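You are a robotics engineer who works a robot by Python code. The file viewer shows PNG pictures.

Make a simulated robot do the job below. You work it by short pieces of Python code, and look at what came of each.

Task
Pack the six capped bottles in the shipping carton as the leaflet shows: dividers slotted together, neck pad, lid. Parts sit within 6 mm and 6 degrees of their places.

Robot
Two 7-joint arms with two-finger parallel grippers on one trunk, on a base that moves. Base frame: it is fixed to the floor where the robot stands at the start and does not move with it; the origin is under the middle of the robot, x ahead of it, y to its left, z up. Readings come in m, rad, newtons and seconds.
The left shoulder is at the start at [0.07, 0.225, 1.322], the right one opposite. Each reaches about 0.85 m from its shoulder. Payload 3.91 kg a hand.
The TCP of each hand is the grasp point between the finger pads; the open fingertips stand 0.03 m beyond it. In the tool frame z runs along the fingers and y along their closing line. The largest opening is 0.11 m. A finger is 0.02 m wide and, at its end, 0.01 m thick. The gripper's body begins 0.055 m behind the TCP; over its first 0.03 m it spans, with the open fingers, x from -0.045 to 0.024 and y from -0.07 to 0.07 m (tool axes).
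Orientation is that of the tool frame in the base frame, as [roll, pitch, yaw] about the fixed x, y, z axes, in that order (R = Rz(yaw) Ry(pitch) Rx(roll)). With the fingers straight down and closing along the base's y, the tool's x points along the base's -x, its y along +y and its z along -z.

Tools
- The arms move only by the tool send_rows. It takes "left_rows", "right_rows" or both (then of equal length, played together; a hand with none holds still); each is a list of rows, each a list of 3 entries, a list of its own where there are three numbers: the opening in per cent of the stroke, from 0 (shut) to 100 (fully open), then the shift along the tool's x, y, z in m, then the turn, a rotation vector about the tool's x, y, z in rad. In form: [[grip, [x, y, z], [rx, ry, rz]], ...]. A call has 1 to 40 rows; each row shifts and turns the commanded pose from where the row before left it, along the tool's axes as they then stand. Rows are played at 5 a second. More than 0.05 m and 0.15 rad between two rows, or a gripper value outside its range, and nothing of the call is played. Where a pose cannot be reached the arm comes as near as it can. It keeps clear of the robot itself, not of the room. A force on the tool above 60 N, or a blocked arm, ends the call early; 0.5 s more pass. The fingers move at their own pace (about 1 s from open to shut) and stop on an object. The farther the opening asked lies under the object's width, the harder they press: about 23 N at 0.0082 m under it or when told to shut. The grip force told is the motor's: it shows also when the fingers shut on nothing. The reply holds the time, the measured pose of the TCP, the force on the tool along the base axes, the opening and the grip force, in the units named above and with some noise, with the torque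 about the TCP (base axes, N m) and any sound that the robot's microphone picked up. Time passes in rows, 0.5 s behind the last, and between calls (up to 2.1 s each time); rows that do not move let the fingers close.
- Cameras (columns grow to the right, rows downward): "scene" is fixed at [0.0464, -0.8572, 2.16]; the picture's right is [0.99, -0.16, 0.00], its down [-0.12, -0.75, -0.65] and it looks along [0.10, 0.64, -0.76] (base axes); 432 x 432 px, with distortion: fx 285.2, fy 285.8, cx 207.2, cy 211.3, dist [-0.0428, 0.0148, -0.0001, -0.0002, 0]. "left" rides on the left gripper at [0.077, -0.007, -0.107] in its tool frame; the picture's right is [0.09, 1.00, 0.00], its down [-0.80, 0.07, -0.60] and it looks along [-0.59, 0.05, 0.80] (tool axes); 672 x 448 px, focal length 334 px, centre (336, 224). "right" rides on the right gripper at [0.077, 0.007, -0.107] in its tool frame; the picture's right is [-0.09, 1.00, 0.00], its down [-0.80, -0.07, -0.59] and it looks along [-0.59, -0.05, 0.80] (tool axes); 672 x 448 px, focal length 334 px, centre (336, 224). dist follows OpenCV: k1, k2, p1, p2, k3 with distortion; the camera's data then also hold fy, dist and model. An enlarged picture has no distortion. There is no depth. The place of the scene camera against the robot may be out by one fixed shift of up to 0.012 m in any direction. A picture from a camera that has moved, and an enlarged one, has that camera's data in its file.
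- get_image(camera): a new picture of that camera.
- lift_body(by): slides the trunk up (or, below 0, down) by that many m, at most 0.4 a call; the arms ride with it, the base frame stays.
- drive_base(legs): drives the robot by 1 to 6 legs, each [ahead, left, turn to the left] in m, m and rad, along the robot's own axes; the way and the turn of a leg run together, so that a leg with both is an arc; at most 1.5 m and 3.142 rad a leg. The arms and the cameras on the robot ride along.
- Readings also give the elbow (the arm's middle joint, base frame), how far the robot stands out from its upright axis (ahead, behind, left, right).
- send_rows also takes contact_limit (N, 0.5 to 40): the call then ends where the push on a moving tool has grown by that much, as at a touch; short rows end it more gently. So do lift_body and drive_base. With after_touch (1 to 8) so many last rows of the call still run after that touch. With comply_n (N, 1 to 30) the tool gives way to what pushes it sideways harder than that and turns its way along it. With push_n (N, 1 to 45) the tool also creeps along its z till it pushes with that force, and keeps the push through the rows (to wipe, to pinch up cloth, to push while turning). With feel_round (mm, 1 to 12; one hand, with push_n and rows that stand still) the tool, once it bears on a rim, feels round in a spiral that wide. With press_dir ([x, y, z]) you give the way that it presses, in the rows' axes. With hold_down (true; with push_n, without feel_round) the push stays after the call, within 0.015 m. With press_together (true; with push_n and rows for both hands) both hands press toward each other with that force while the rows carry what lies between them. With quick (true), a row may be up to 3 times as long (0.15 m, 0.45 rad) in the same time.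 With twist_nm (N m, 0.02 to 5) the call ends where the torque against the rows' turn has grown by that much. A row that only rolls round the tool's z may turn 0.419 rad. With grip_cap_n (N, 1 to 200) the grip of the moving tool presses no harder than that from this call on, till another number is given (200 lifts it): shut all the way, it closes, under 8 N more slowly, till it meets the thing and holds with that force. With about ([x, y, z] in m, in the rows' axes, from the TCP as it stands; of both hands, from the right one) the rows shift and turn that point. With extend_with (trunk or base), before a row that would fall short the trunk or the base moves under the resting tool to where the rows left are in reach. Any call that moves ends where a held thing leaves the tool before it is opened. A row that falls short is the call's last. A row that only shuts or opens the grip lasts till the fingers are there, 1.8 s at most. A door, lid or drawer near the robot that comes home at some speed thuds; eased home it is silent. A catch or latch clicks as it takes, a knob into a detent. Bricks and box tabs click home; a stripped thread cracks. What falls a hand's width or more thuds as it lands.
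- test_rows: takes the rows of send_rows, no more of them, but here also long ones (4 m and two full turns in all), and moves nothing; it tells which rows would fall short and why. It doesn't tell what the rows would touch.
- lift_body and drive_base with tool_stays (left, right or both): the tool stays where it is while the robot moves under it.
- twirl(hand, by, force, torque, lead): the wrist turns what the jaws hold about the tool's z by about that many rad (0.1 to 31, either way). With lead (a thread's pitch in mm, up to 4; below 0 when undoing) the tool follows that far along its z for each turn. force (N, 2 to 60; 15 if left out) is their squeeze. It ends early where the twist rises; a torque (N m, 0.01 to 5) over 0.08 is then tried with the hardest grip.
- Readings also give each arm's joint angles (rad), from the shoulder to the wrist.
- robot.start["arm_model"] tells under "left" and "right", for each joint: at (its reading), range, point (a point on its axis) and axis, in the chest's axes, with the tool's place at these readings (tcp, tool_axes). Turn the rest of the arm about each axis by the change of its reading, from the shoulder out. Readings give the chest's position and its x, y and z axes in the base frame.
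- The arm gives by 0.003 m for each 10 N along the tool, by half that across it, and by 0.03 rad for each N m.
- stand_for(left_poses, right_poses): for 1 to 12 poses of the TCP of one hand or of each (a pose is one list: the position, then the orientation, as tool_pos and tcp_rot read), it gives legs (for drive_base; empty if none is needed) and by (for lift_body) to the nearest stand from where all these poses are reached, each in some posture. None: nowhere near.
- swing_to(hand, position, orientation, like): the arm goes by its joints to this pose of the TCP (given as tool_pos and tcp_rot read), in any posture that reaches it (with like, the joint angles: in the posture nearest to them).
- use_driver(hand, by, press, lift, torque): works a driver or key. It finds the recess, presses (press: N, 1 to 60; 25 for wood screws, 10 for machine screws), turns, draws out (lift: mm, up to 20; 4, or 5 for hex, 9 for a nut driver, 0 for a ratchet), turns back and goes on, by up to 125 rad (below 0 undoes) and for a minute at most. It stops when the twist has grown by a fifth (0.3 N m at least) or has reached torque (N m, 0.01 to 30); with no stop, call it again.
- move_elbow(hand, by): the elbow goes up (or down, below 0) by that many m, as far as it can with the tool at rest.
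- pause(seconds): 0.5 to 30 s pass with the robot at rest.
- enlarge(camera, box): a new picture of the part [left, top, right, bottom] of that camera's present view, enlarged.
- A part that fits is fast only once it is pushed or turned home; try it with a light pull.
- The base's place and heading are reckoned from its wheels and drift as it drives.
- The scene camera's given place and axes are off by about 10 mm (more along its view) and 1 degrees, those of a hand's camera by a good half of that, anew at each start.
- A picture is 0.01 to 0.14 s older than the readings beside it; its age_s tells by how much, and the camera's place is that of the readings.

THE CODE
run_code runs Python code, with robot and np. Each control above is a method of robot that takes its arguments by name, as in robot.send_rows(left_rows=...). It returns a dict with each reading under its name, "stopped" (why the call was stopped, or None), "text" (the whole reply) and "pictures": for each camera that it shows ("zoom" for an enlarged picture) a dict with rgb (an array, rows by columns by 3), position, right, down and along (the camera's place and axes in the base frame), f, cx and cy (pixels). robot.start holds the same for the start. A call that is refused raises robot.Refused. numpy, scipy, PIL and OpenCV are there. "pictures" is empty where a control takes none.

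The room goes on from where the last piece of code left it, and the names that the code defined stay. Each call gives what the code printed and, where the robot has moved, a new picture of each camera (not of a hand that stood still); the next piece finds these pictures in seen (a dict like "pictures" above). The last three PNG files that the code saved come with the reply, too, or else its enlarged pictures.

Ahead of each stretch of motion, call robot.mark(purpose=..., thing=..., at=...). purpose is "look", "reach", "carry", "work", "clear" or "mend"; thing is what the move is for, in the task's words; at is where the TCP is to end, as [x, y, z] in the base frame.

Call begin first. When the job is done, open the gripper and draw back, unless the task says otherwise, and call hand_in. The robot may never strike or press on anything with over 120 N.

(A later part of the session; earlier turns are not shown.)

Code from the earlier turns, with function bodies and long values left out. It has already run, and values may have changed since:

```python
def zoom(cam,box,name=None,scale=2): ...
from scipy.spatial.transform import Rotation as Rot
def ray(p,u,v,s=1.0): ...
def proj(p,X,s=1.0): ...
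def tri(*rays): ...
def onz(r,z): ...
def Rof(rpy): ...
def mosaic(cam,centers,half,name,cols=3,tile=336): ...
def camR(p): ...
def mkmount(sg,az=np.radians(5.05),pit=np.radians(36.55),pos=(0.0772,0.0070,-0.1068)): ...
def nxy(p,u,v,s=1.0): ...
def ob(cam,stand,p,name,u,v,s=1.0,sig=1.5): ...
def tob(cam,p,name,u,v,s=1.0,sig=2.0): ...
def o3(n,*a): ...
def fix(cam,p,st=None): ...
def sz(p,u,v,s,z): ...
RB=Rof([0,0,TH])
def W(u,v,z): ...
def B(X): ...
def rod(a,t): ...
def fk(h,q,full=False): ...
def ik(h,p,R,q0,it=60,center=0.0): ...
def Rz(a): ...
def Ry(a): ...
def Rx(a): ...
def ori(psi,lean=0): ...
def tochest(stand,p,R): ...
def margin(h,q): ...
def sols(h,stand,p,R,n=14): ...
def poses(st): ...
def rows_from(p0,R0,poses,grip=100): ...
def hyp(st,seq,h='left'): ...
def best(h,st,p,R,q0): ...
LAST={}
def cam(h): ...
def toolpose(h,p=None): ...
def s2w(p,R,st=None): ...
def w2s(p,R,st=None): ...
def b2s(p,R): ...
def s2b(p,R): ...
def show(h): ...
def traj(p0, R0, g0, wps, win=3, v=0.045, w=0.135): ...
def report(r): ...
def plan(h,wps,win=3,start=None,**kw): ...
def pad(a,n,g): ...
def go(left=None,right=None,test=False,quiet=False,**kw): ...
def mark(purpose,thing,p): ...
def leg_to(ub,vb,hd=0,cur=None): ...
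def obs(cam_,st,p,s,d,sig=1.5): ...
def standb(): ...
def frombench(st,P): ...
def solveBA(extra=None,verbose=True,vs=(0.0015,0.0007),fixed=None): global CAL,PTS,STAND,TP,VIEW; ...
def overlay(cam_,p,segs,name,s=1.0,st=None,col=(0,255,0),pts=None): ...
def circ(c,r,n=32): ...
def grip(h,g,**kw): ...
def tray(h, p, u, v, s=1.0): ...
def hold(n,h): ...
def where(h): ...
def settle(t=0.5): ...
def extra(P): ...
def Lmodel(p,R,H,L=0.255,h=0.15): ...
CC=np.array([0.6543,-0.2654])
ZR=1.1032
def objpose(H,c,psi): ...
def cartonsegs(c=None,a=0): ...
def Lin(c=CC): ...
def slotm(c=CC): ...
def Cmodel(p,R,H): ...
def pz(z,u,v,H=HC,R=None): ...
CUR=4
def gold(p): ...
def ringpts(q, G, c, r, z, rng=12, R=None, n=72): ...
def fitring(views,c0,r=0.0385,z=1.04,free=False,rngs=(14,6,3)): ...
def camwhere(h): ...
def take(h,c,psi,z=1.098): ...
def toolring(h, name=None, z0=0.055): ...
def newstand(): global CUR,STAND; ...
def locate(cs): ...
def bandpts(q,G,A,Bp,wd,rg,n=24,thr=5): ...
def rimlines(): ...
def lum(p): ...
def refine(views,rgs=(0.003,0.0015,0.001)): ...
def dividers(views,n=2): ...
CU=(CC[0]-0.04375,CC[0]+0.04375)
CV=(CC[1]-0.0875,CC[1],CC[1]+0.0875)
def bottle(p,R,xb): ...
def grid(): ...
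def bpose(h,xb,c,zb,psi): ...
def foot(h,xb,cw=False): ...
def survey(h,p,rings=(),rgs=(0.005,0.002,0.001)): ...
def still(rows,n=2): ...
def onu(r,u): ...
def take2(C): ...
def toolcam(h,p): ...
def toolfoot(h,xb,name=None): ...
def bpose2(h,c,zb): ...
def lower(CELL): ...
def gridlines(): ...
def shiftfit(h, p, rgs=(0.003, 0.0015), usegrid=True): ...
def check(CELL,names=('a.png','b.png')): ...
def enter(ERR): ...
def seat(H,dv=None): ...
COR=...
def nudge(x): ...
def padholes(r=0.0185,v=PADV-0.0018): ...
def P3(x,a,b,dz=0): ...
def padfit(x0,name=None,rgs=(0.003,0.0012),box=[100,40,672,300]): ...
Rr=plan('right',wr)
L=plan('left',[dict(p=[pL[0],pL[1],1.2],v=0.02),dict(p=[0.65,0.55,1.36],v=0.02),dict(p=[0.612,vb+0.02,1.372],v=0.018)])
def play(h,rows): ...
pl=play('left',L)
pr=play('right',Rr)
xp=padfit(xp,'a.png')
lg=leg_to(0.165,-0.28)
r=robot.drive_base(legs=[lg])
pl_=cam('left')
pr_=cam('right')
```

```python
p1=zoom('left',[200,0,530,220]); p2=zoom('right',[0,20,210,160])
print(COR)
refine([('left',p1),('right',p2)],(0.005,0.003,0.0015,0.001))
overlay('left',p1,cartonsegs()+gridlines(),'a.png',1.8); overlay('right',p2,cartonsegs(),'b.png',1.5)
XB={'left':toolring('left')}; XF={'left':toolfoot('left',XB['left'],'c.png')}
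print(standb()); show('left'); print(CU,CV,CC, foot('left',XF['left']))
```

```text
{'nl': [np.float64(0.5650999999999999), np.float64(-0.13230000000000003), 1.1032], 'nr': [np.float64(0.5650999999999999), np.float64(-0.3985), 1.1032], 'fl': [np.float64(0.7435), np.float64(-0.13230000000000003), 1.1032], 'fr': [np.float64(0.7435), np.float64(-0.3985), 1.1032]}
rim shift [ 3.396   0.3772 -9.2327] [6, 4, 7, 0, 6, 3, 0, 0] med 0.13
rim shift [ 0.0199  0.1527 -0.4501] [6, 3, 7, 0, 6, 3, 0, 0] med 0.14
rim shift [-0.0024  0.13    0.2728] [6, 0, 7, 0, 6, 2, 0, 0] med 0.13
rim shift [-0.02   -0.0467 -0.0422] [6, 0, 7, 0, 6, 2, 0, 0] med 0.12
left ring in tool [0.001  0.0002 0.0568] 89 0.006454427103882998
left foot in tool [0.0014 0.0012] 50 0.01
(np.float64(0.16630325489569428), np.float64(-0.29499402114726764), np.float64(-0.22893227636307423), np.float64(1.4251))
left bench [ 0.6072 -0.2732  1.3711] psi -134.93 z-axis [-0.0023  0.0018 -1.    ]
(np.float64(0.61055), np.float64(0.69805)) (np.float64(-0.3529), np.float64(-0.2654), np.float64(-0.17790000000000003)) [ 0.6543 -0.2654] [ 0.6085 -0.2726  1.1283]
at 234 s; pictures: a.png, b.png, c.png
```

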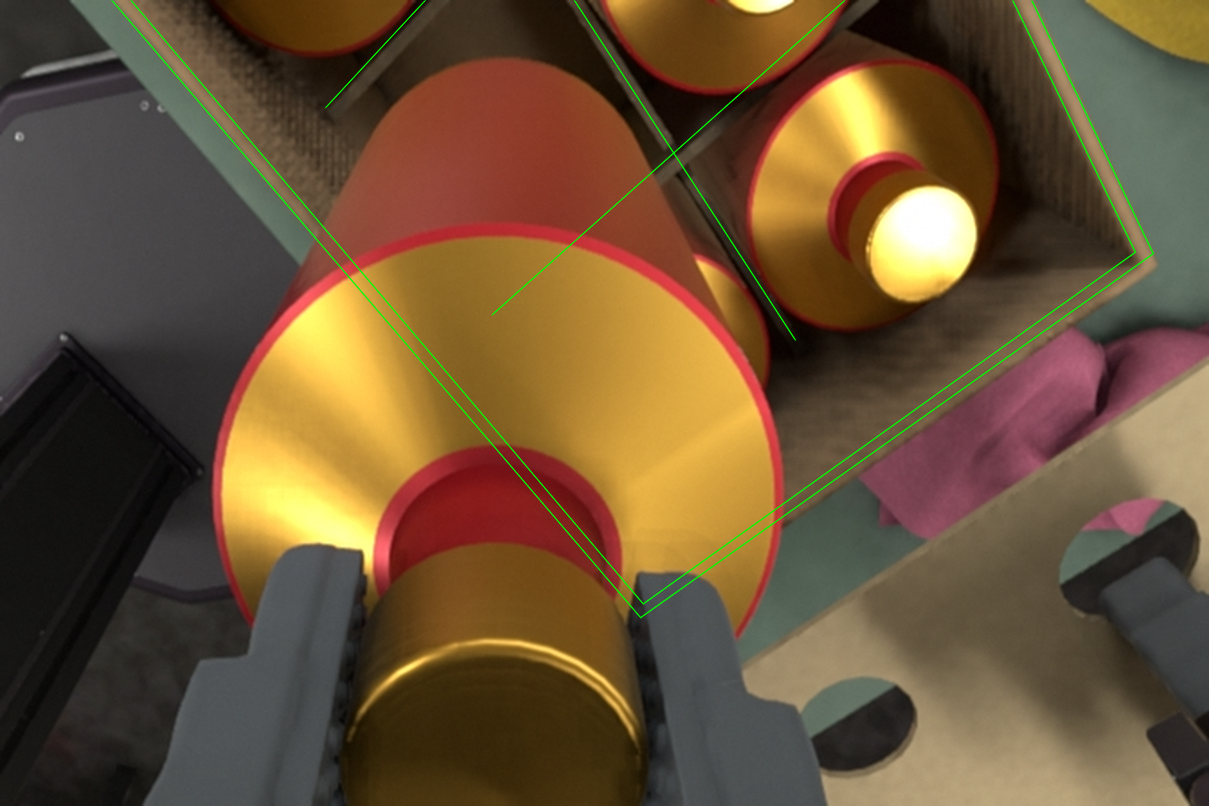

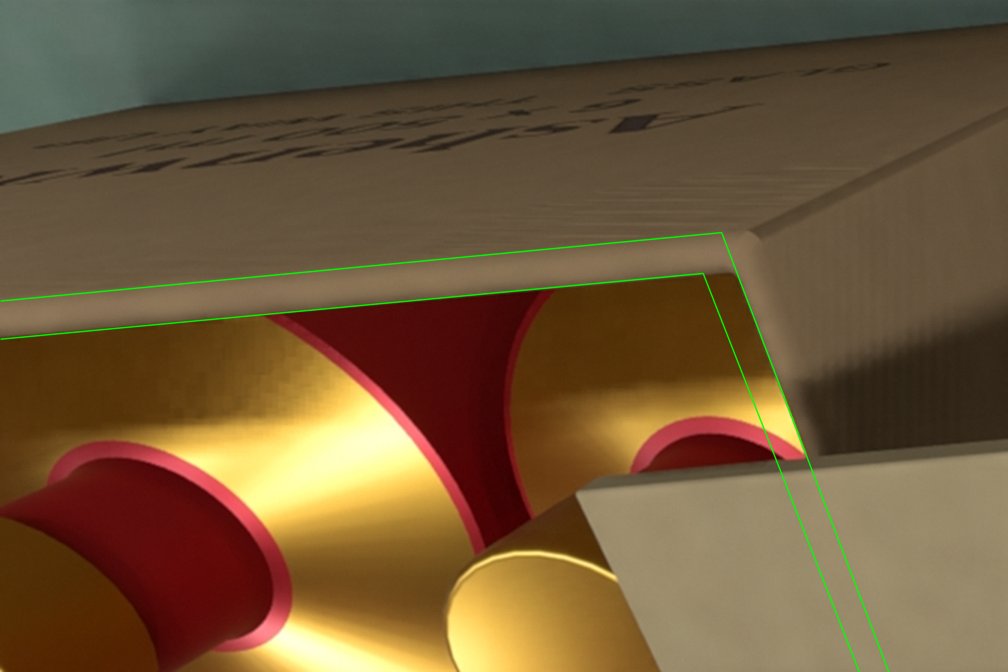

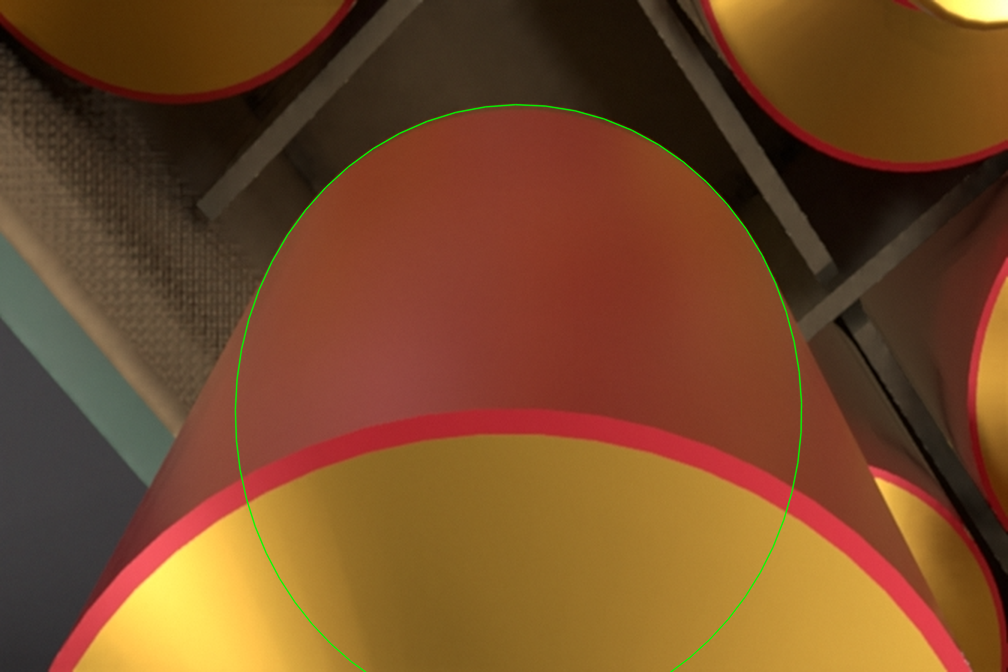

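```python
locate([('left',p1,1.8,COR['fr'],1158,266),('right',p2,1.5,COR['nr'],757,230)])
refine([('left',p1),('right',p2)],(0.0015,0.001))
overlay('left',p1,cartonsegs()+gridlines(),'a.png',1.8); overlay('right',p2,cartonsegs(),'b.png',1.5)
print(standb()); show('left'); print(foot('left',XF['left']))
```

```text
stand 11 [-0.1233 -0.3059  0.4924] res mm [  0.7   0.   -0.2 196.5]
rim shift [ 1.3228 -2.2074  2.6586] [0, 0, 0, 0, 1, 2, 0, 0] med 0.19
rim shift [ 0.7376 -1.3248  7.5688] [0, 1, 0, 0, 1, 3, 0, 0] med 0.18
(np.float64(0.1641332474472573), np.float64(-0.5114440180907711), np.float64(21.723375803552514), np.float64(1.4251))
left bench [ 0.565  -0.3264  1.3711] psi -112.98 z-axis [-0.0028  0.0008 -1.    ]
[ 0.5659 -0.3254  1.1283]
at 234 s; pictures: a.png, b.png
```

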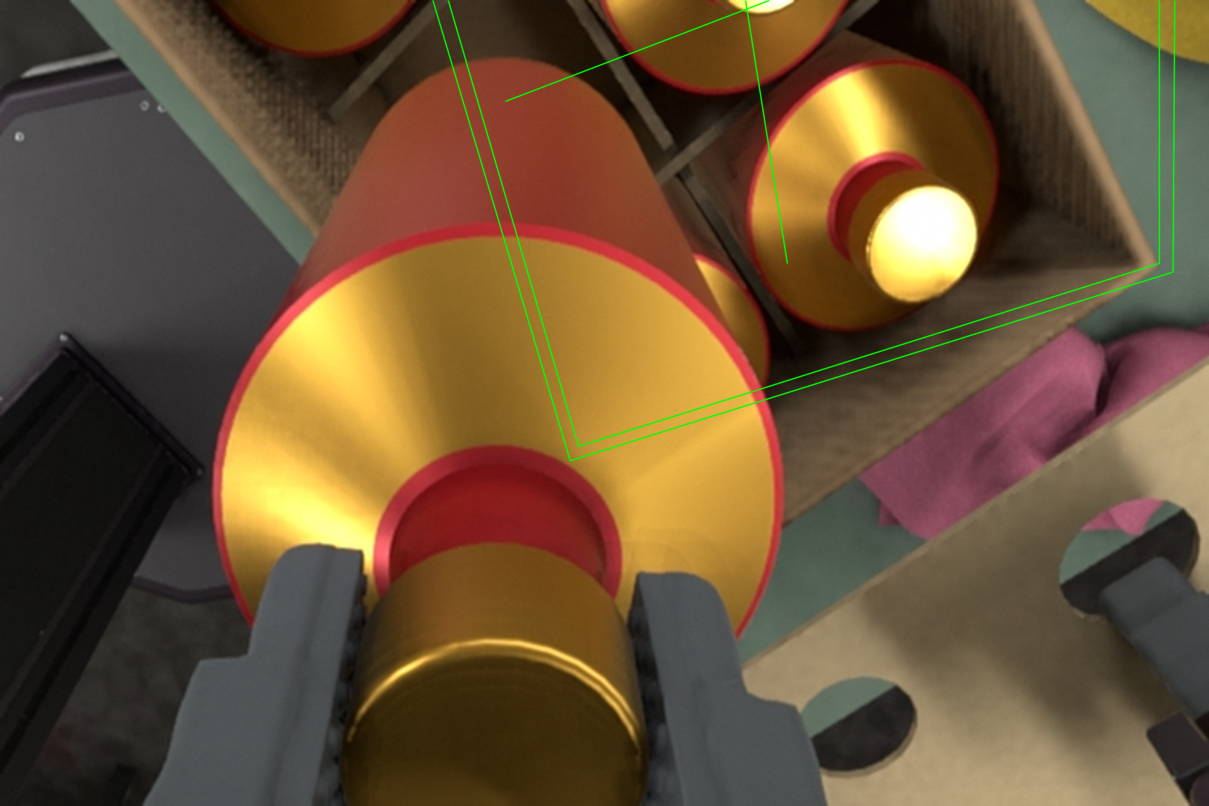

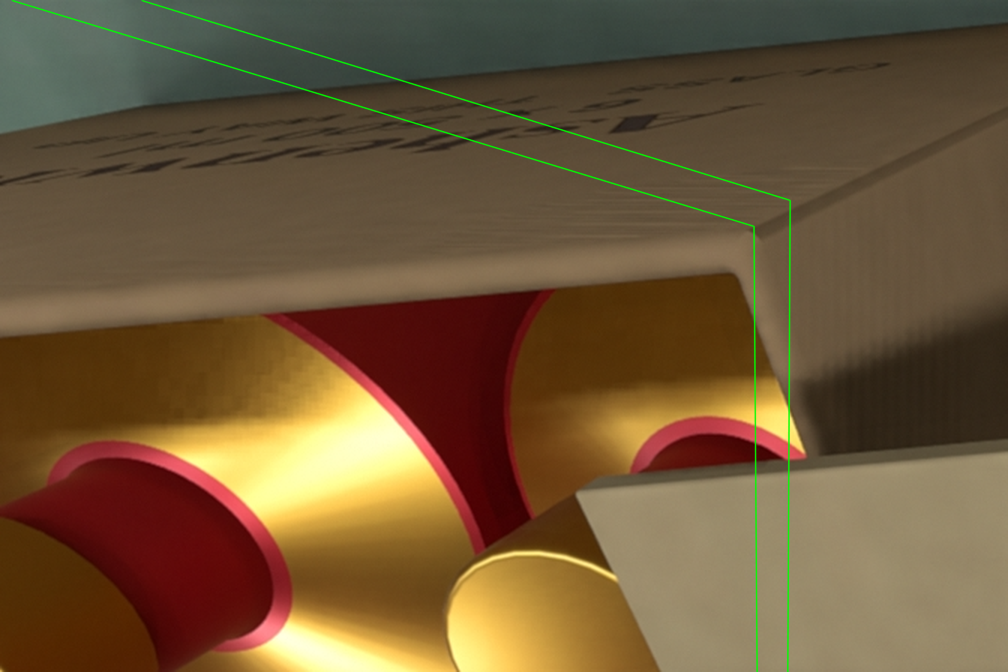

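```python
STAND[CUR]=STAND[CUR-1].copy()
refine([('left',p1),('right',p2)],(0.005,0.003))
for c,p,s,u,v in [('left',p1,1.8,1158,266),('right',p2,1.5,757,230)]:
    o,d=ray(fix(c,p),u/s,v/s); o,d=B(o),B(d); X=o+d*(ZR-o[2])/d[2]; print(X-COR['fr'])
```

```text
rim shift [ 3.396   0.3772 -9.2327] [6, 4, 7, 0, 6, 3, 0, 0] med 0.13
rim shift [ 0.0199  0.1527 -0.4501] [6, 3, 7, 0, 6, 3, 0, 0] med 0.14
[-0.0001 -0.0043  0.    ]
[-0.0001 -0.0037  0.    ]
at 234 s; pictures: none, as the robot has not moved
```

```python
nudge([0,-0.0038])
refine([('left',p1),('right',p2)],(0.0015,0.001))
overlay('left',p1,cartonsegs()+gridlines(),'a.png',1.8); overlay('right',p2,cartonsegs(),'b.png',1.5)
print(standb()); show('left'); show('right'); print(foot('left',XF['left']))
```

```text
rim shift [ 0.0496 -0.0523 -0.1192] [7, 3, 5, 0, 7, 2, 0, 0] med 0.15
rim shift [ 0.0402 -0.0845 -0.2602] [7, 3, 6, 0, 7, 1, 0, 0] med 0.11
(np.float64(0.16620773142841055), np.float64(-0.2912717444706063), np.float64(-0.19397794517319236), np.float64(1.4251))
left bench [ 0.6071 -0.2692  1.3711] psi -134.90 z-axis [-0.0023  0.0018 -1.    ]
right bench [ 0.6934 -0.4866  1.1786] psi -179.84 z-axis [ 0.0067 -0.0029 -1.    ]
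[ 0.6084 -0.2686  1.1283]
at 234 s; pictures: a.png, b.png
```

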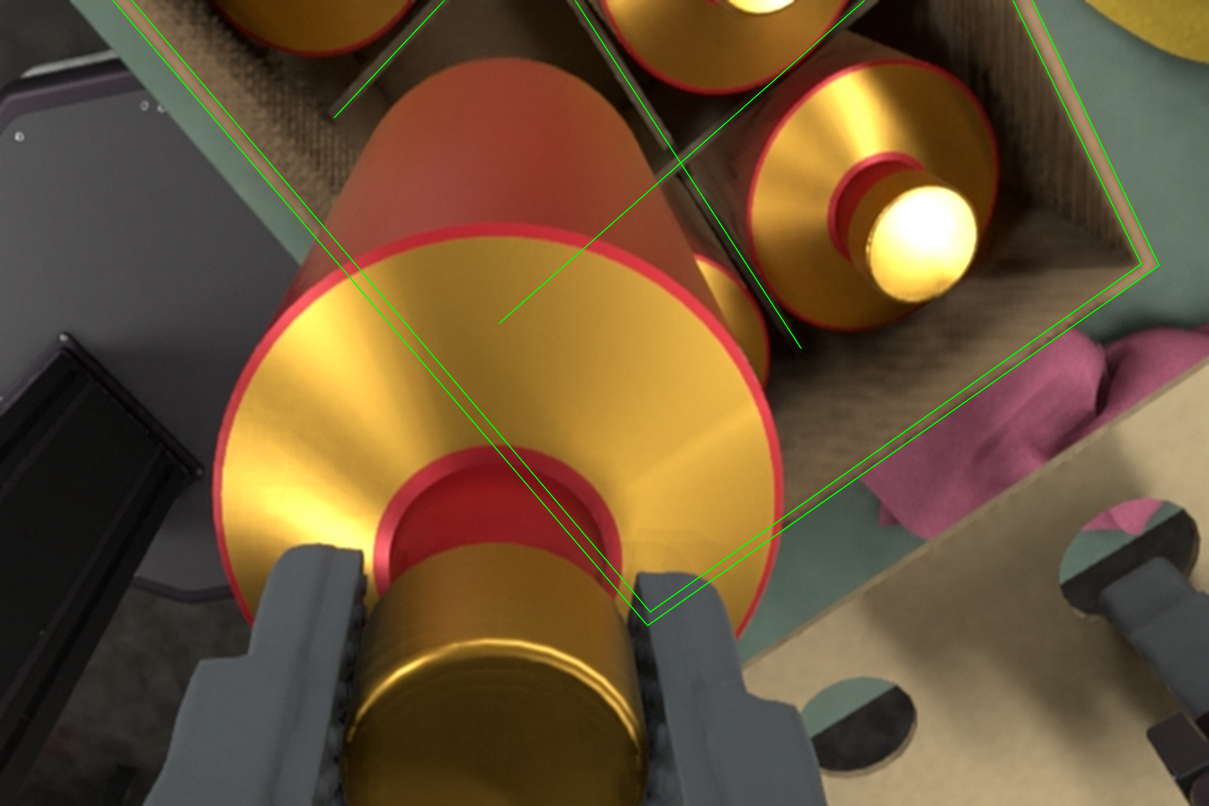

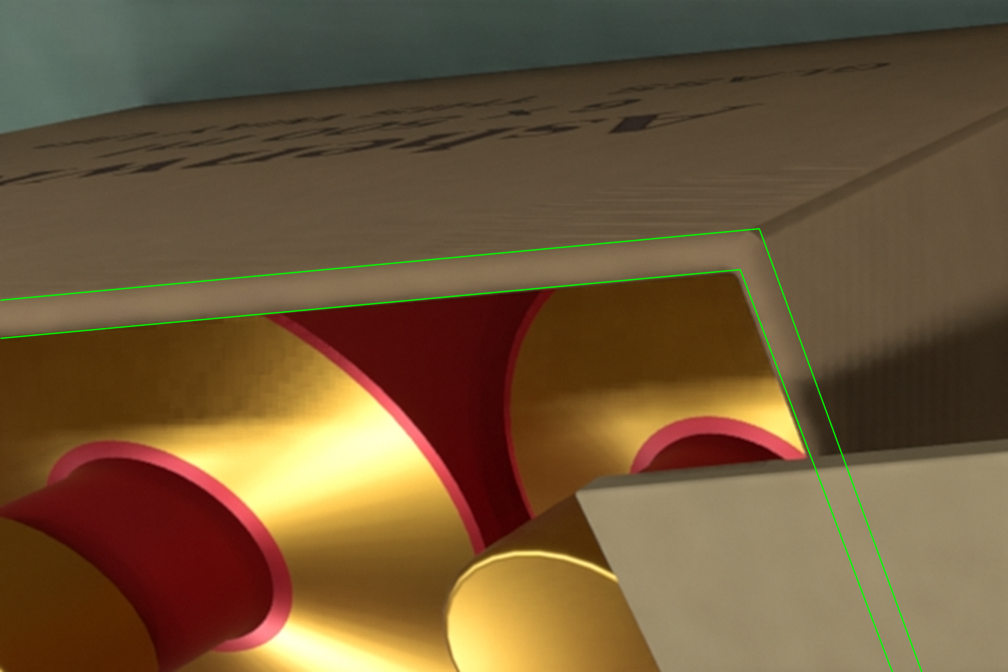

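```python
CELL={'left':CC+np.array([-0.0437,-0.0010])}
mark('carry','last bottle',[*CELL['left'],1.096])
r=lower(CELL); print(r['stopped'])
err=check(CELL)
```

```text
left [0.4, 0.0, -5.7]
None
left carton seen shifted mm [0.1 1.3] [0, (2, -0.2), (15, -0.1), 0, (12, 0.1), (8, 0.0), (6, 0.0)]
left ring in tool [0.0011 0.0002 0.0568] 81 0.00703040522780779
   left foot [ 0.6121 -0.2656  1.0091] needs mm [-1.3  0.5]
at 238 s; pictures: scene, left, a.png
```

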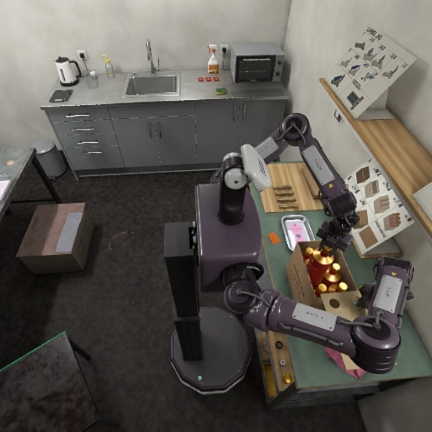

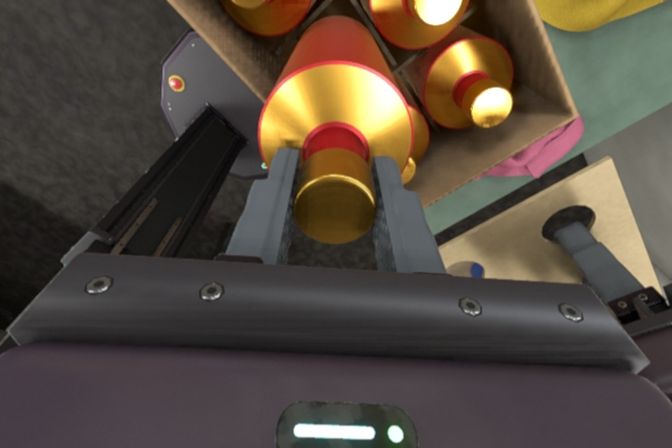

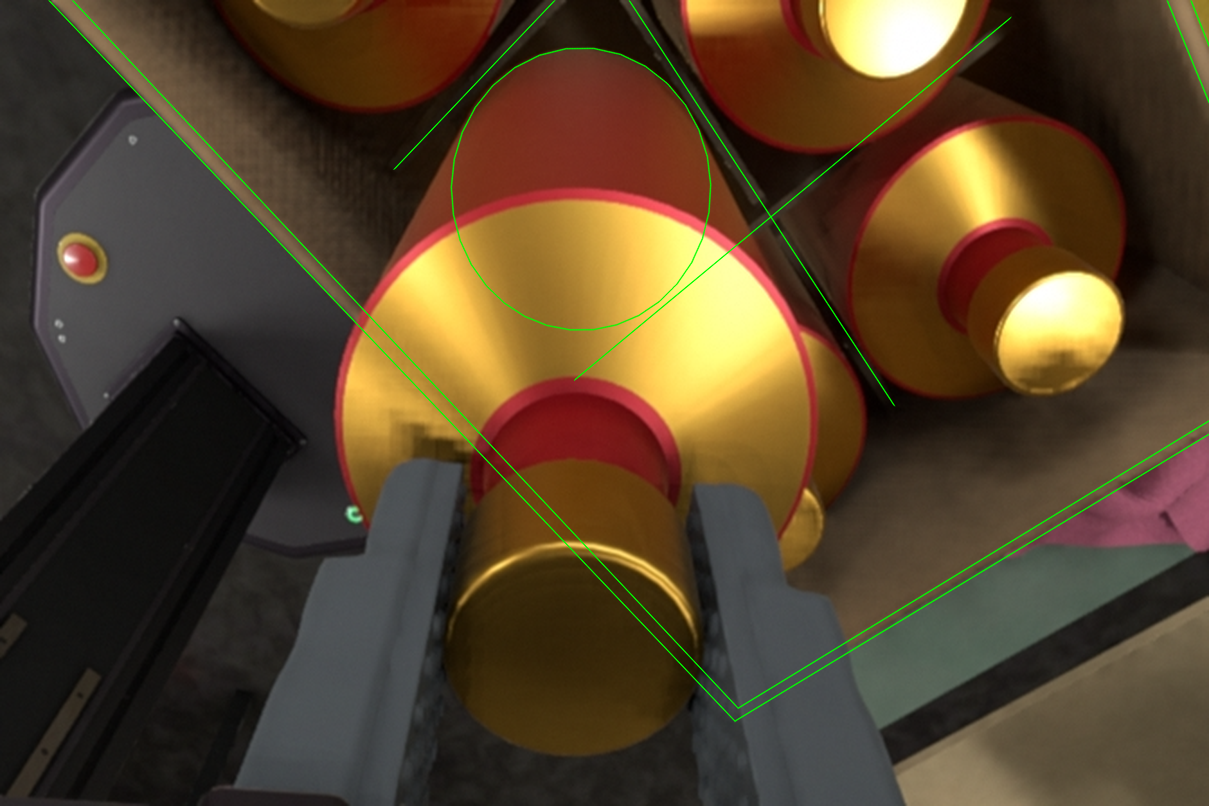

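```python
r=enter({'left':err['left']}); print(r['stopped'])
```

```text
left [-0.2, 0.2, -5.5] [ 0.6104 -0.2641  0.9828]
None
at 240 s; pictures: scene, left
```

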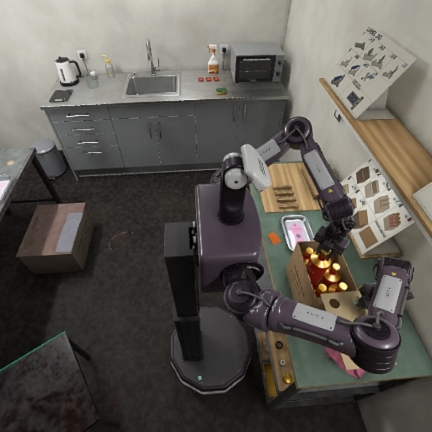

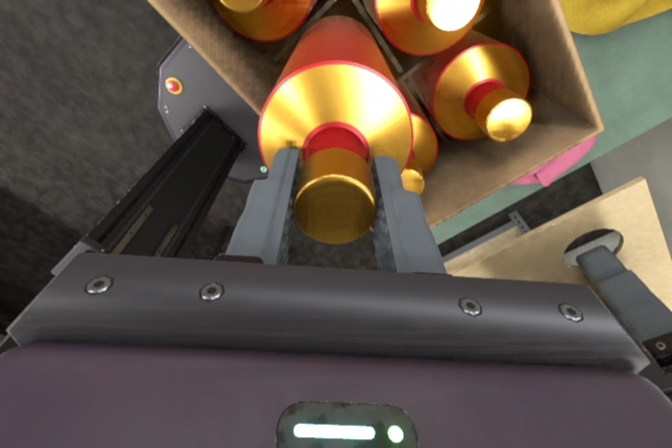

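```python
r=seat(['left']); print(r['stopped']); show('left')
```

```text
left [0.2, -0.1, -2.0] [ 0.6087 -0.2641  0.8521]
left ring in tool [0.001  0.0002 0.0569] 88 0.007877440782053102
None
left bench [ 0.6073 -0.2644  1.0949] psi -134.86 z-axis [-0.0018  0.0008 -1.    ]
at 243 s; pictures: scene, left, 637_zoom.png
```

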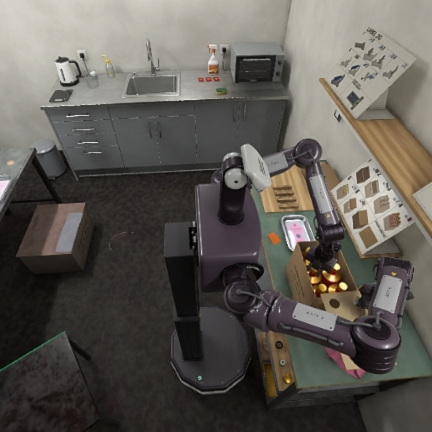

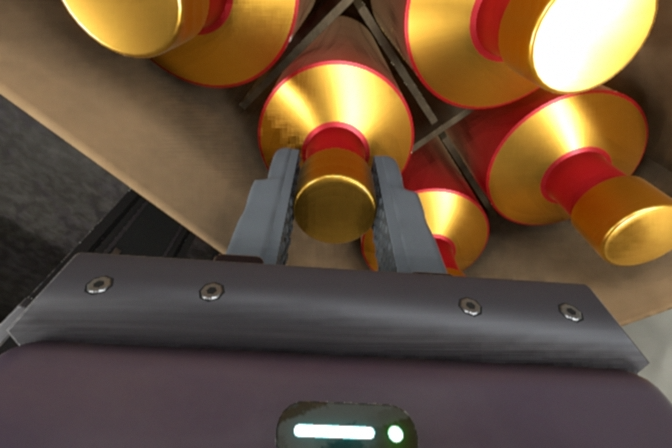

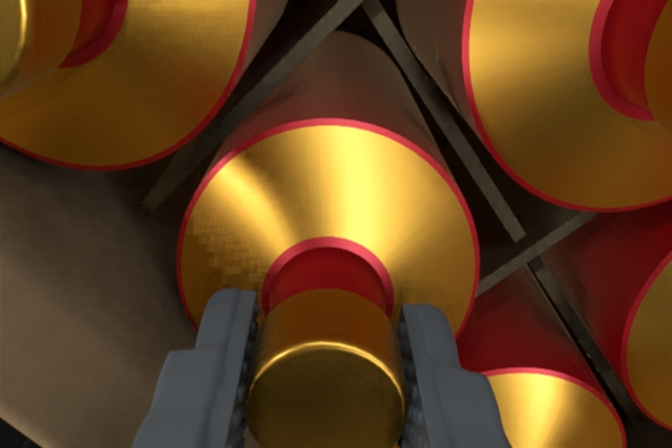

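```python
p,R=where('left')
tgt=np.array([0.645,-0.215,1.27])
mark('clear','last bottle',tgt)
grip('left',42)
rows=still(plan('left',[dict(p=p+[0,0,0.05],R=R,v=0.02),dict(p=tgt,R=ori(-90),g=45,v=0.03)]),2)
go(rows,test=True)
r=go(rows,quiet=True); print(r['stopped'],r['left_force']); show('left')
pv=zoom('left',[130,0,540,270],'a.png',1.8)
d=survey('left',pv,[np.array([u,v]) for u in CU for v in CV])
```

```text
left open 0.0466 F 0.0 [-0.2, -0.1, -0.9] [-0.02, 0.01, 0.01]
14 rows; every row is in reach
None [0.5, 0.5, -0.1]
left bench [ 0.6471 -0.2164  1.2677] psi -89.97 z-axis [-0.0024  0.0007 -1.    ]
left rim shift [ 0.637   0.2626 -8.0732] [15, 9, 13, 0] med 0.41 | rim shift [0.026  0.1347 0.3022] [15, 6, 13, 0] med 0.28
  L left offset mm -0.11 slope 0.0099 n 16 med 0.06 range -0.038..0.080
  c1 left offset mm -0.88 slope 0.0184 n 12 med 0.05 range -0.075..0.075
  ring off mm [-0.6  0.7] 21 0.01
  ring off mm [-1.4  0. ] 31 0.01
  ring off mm [-0.6 -0.3] 19 0.01
  ring off mm [-2.7  0.3] 19 0.01
  ring off mm [0.6 1.6] 27 0.04
  ring off mm [-0.6  2.3] 30 0.02
at 248 s; pictures: scene, left, a.png
```

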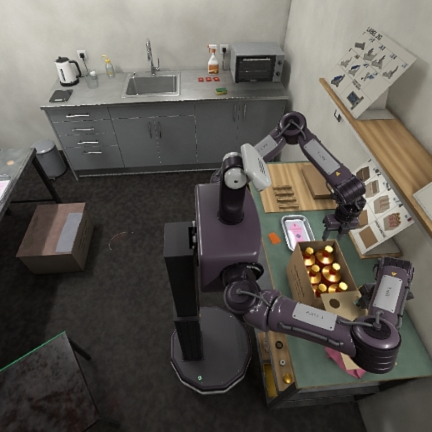

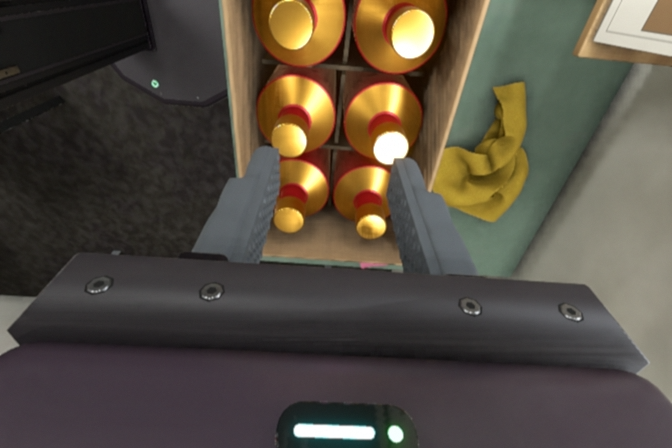

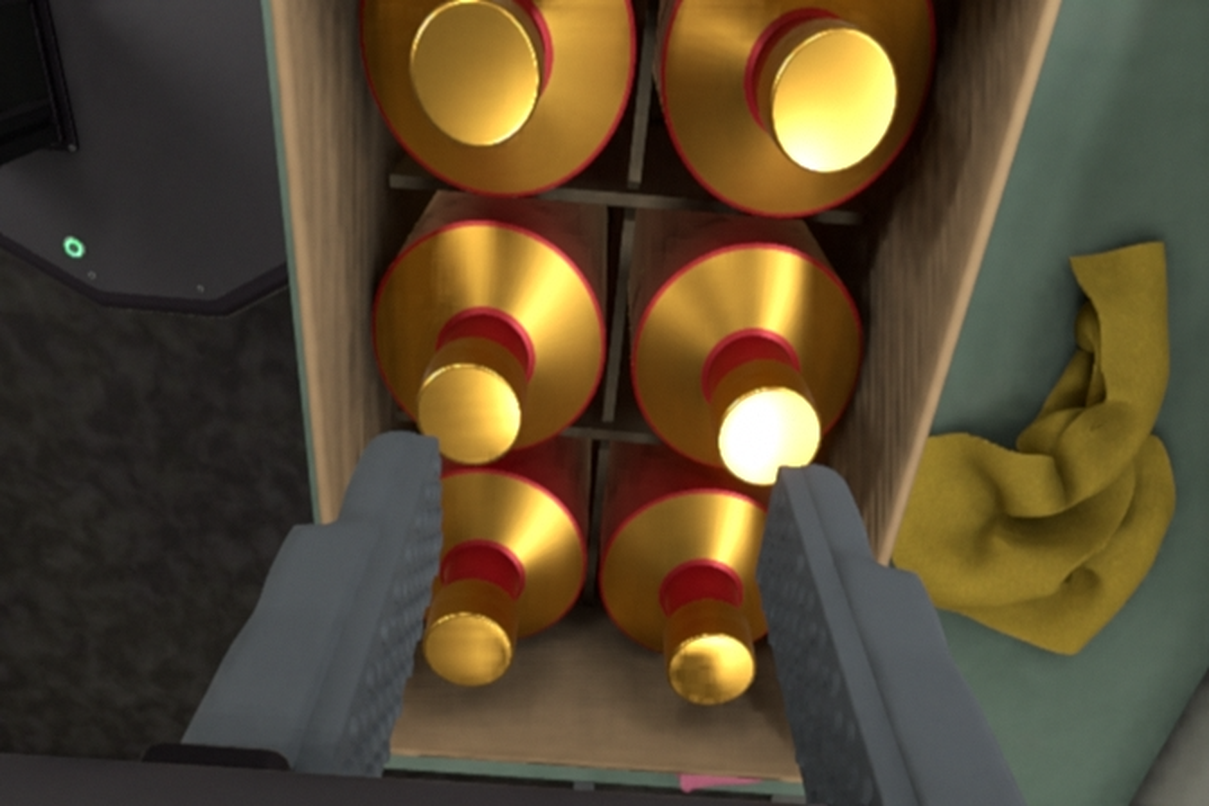

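```python
def rimfit(views,rgs=(0.004,0.002,0.001)):
    import io,contextlib
    s0=STAND[CUR].copy()
    with contextlib.redirect_stdout(io.StringIO()) as f: refine(views,rgs)
    b=standb(); s=STAND[CUR].copy(); STAND[CUR]=s0
    return np.round(b[:3],4),f.getvalue().strip().split('\n')[-1],s
for k in range(3):
    print('L',rimfit([('left',zoom('left',[130,0,540,270]))])[:2])
for k in range(3):
    print('R',rimfit([('right',zoom('right',[0,20,210,160]))])[:2])
pv=zoom('left',[130,0,540,270]); overlay('left',pv,cartonsegs()+gridlines(),'a.png',1.8)
p2=zoom('right',[0,0,330,220]); overlay('right',p2,cartonsegs(),'b.png',1.8); print(standb())
```

```text
L (array([ 0.1658, -0.2951,  0.2563]), 'rim shift [ 0.0258 -0.0167  0.2645] [15, 4, 13, 0] med 0.33')
L (array([ 0.1658, -0.2955,  0.2462]), 'rim shift [ 0.004   0.0197 -0.4017] [15, 6, 13, 0] med 0.34')
L (array([ 0.1658, -0.2953,  0.2675]), 'rim shift [ 0.0045 -0.0185 -0.0762] [15, 4, 13, 0] med 0.35')
R (array([ 0.1657, -0.2954, -0.0164]), 'rim shift [0.     0.7179 0.3142] [7, 3, 0, 0] med 0.05')
R (array([ 0.1657, -0.2955, -0.0212]), 'rim shift [-0.0468  0.8156  0.6825] [7, 3, 0, 0] med 0.02')
R (array([ 0.1657, -0.2958,  0.0136]), 'rim shift [ 0.0305  0.8822 -0.4971] [7, 3, 0, 0] med 0.03')
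(np.float64(0.1657293354908527), np.float64(-0.29515894329503134), np.float64(0.22063084960098495), np.float64(1.4256))
at 248 s; pictures: a.png, b.png
```

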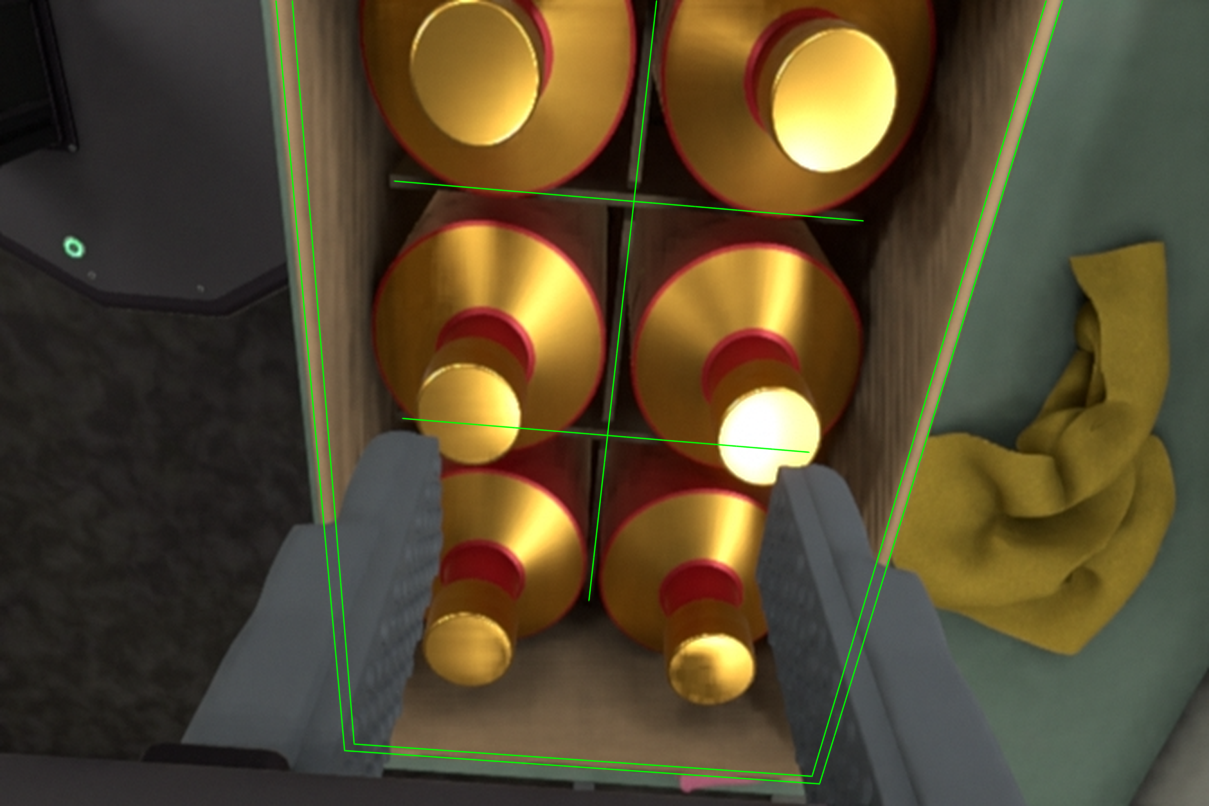

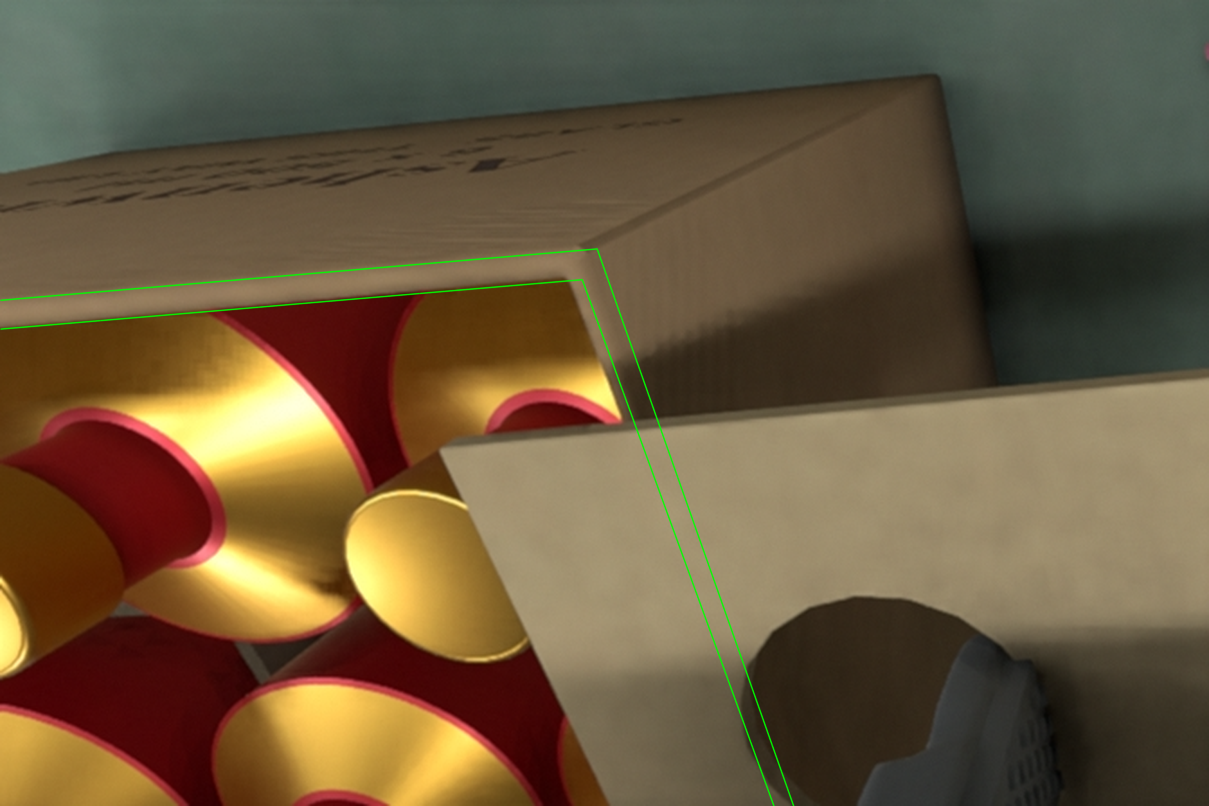

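```python
def turnstand(a):  # turn the estimate about the carton centre
    Q=Rof([0,0,a]); c=RB@np.r_[CC,0]; t=np.r_[STAND[CUR][:2],0]; t=Q@(t-c)+c; STAND[CUR]=[t[0],t[1],STAND[CUR][2]+a]
turnstand(np.radians(-0.12)); nudge([0,0.0005]); print(standb())
def padpose(c,zb,yaw=0):
    Rm=Rot.from_rotvec(xp[3:6]).as_matrix(); R=ori(180+yaw)@Rm.T
    pc=P3(xp,np.array([-0.04375]),np.array([0.04375]))[0]+Rm@[0,0,0.0036]
    return dict(p=np.r_[c,zb]-R@pc,R=R)
PC=CC+np.array([-0.0007,0.0006])
t=padpose(PC,ZR+0.009); print(t['p'])
pr,Rr_=where('right')
Rr=still(plan('right',[dict(p=t['p']+[0,-0.05,0.022],R=t['R'],v=0.024),dict(**t,v=0.012)]),3)
L=plan('left',[dict(p=np.array([0.65,-0.045,1.235]),R=ori(-90,10),v=0.024)])
print(len(L),len(Rr)); go(L,Rr,test=True)
mark('carry','neck pad',t['p'])
r=go(L,Rr,quiet=True); print(r['stopped'],r['right_force']); show('left'); show('right')
```

```text
(np.float64(0.1656680801063111), np.float64(-0.2946356187675547), np.float64(0.10063084960098655), np.float64(1.4255999999999998))
[ 0.6971 -0.2207  1.1389]
11 20
20 rows; every row is in reach
None [0.9, -0.1, -0.1]
left bench [ 0.6489 -0.0439  1.2347] psi -89.89 z-axis [-0.0033 -0.1725 -0.985 ]
right bench [ 0.6961 -0.2198  1.1384] psi -179.80 z-axis [ 0.0017 -0.004  -1.    ]
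at 253 s; pictures: scene, right, left
```

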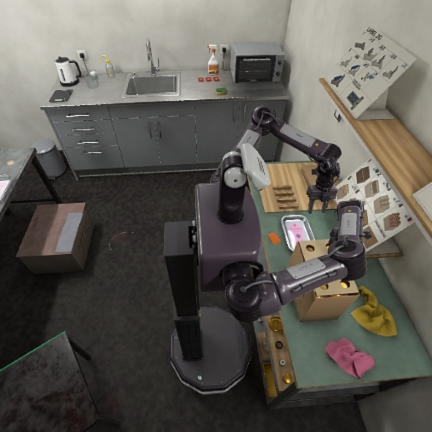

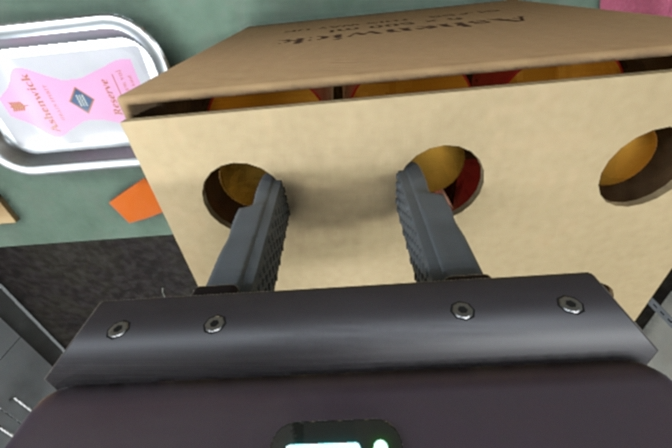

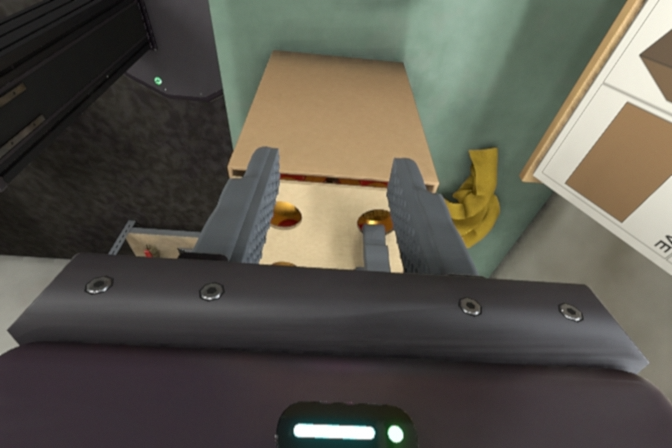

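```python
xp=padfit(xp)
def padsegs(h='right',pose=None):
    p,R=pose or camwhere('right')
    out=[p+P3(xp,np.array([-0.1275,0.04,0.04,-0.1275,-0.1275]),np.array([-0.0837,-0.0837,0.1712,0.1712,-0.0837]))@R.T]
    t=np.linspace(0,2*np.pi,25)
    for xc in (0,-0.0875):
        for yc in (-0.04375,0.04375,0.13125): out.append(p+P3(xp,xc+0.019*np.cos(t),yc+0.019*np.sin(t))@R.T)
    return out
pa=zoom('right',[100,30,370,210]); pb=zoom('right',[402,0,672,180]); pc_=zoom('left',[215,130,455,290])
for p in (pa,pb): shiftfit('right',p,usegrid=False)
shiftfit('left',pc_,usegrid=False)
S=padsegs(); print(S[0][:4]-np.r_[CC,ZR])
overlay('right',pa,cartonsegs()+S,'a.png',1.6); overlay('right',pb,cartonsegs()+S,'b.png',1.6); overlay('left',pc_,cartonsegs()+S,'c.png',1.8);
```

```text
pad in tool [ 0.0003  0.      0.0226  0.008  -0.0029  0.0019] 141 0.09229140384884107
right carton seen shifted mm [-0.6  0. ] [(15, 0.0), 0, 0, 0]
right carton seen shifted mm [-0.4  0. ] [(16, 0.0), 0, 0, 0]
left carton seen shifted mm [-2.   1.7] [(1, 0.0), 0, (1, 1.3), (27, 0.0)]
[[-0.0849  0.1303  0.0139]
 [ 0.0826  0.1304  0.014 ]
 [ 0.0827 -0.1245  0.013 ]
 [-0.0848 -0.1246  0.0129]]
at 253 s; pictures: a.png, b.png, c.png
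```

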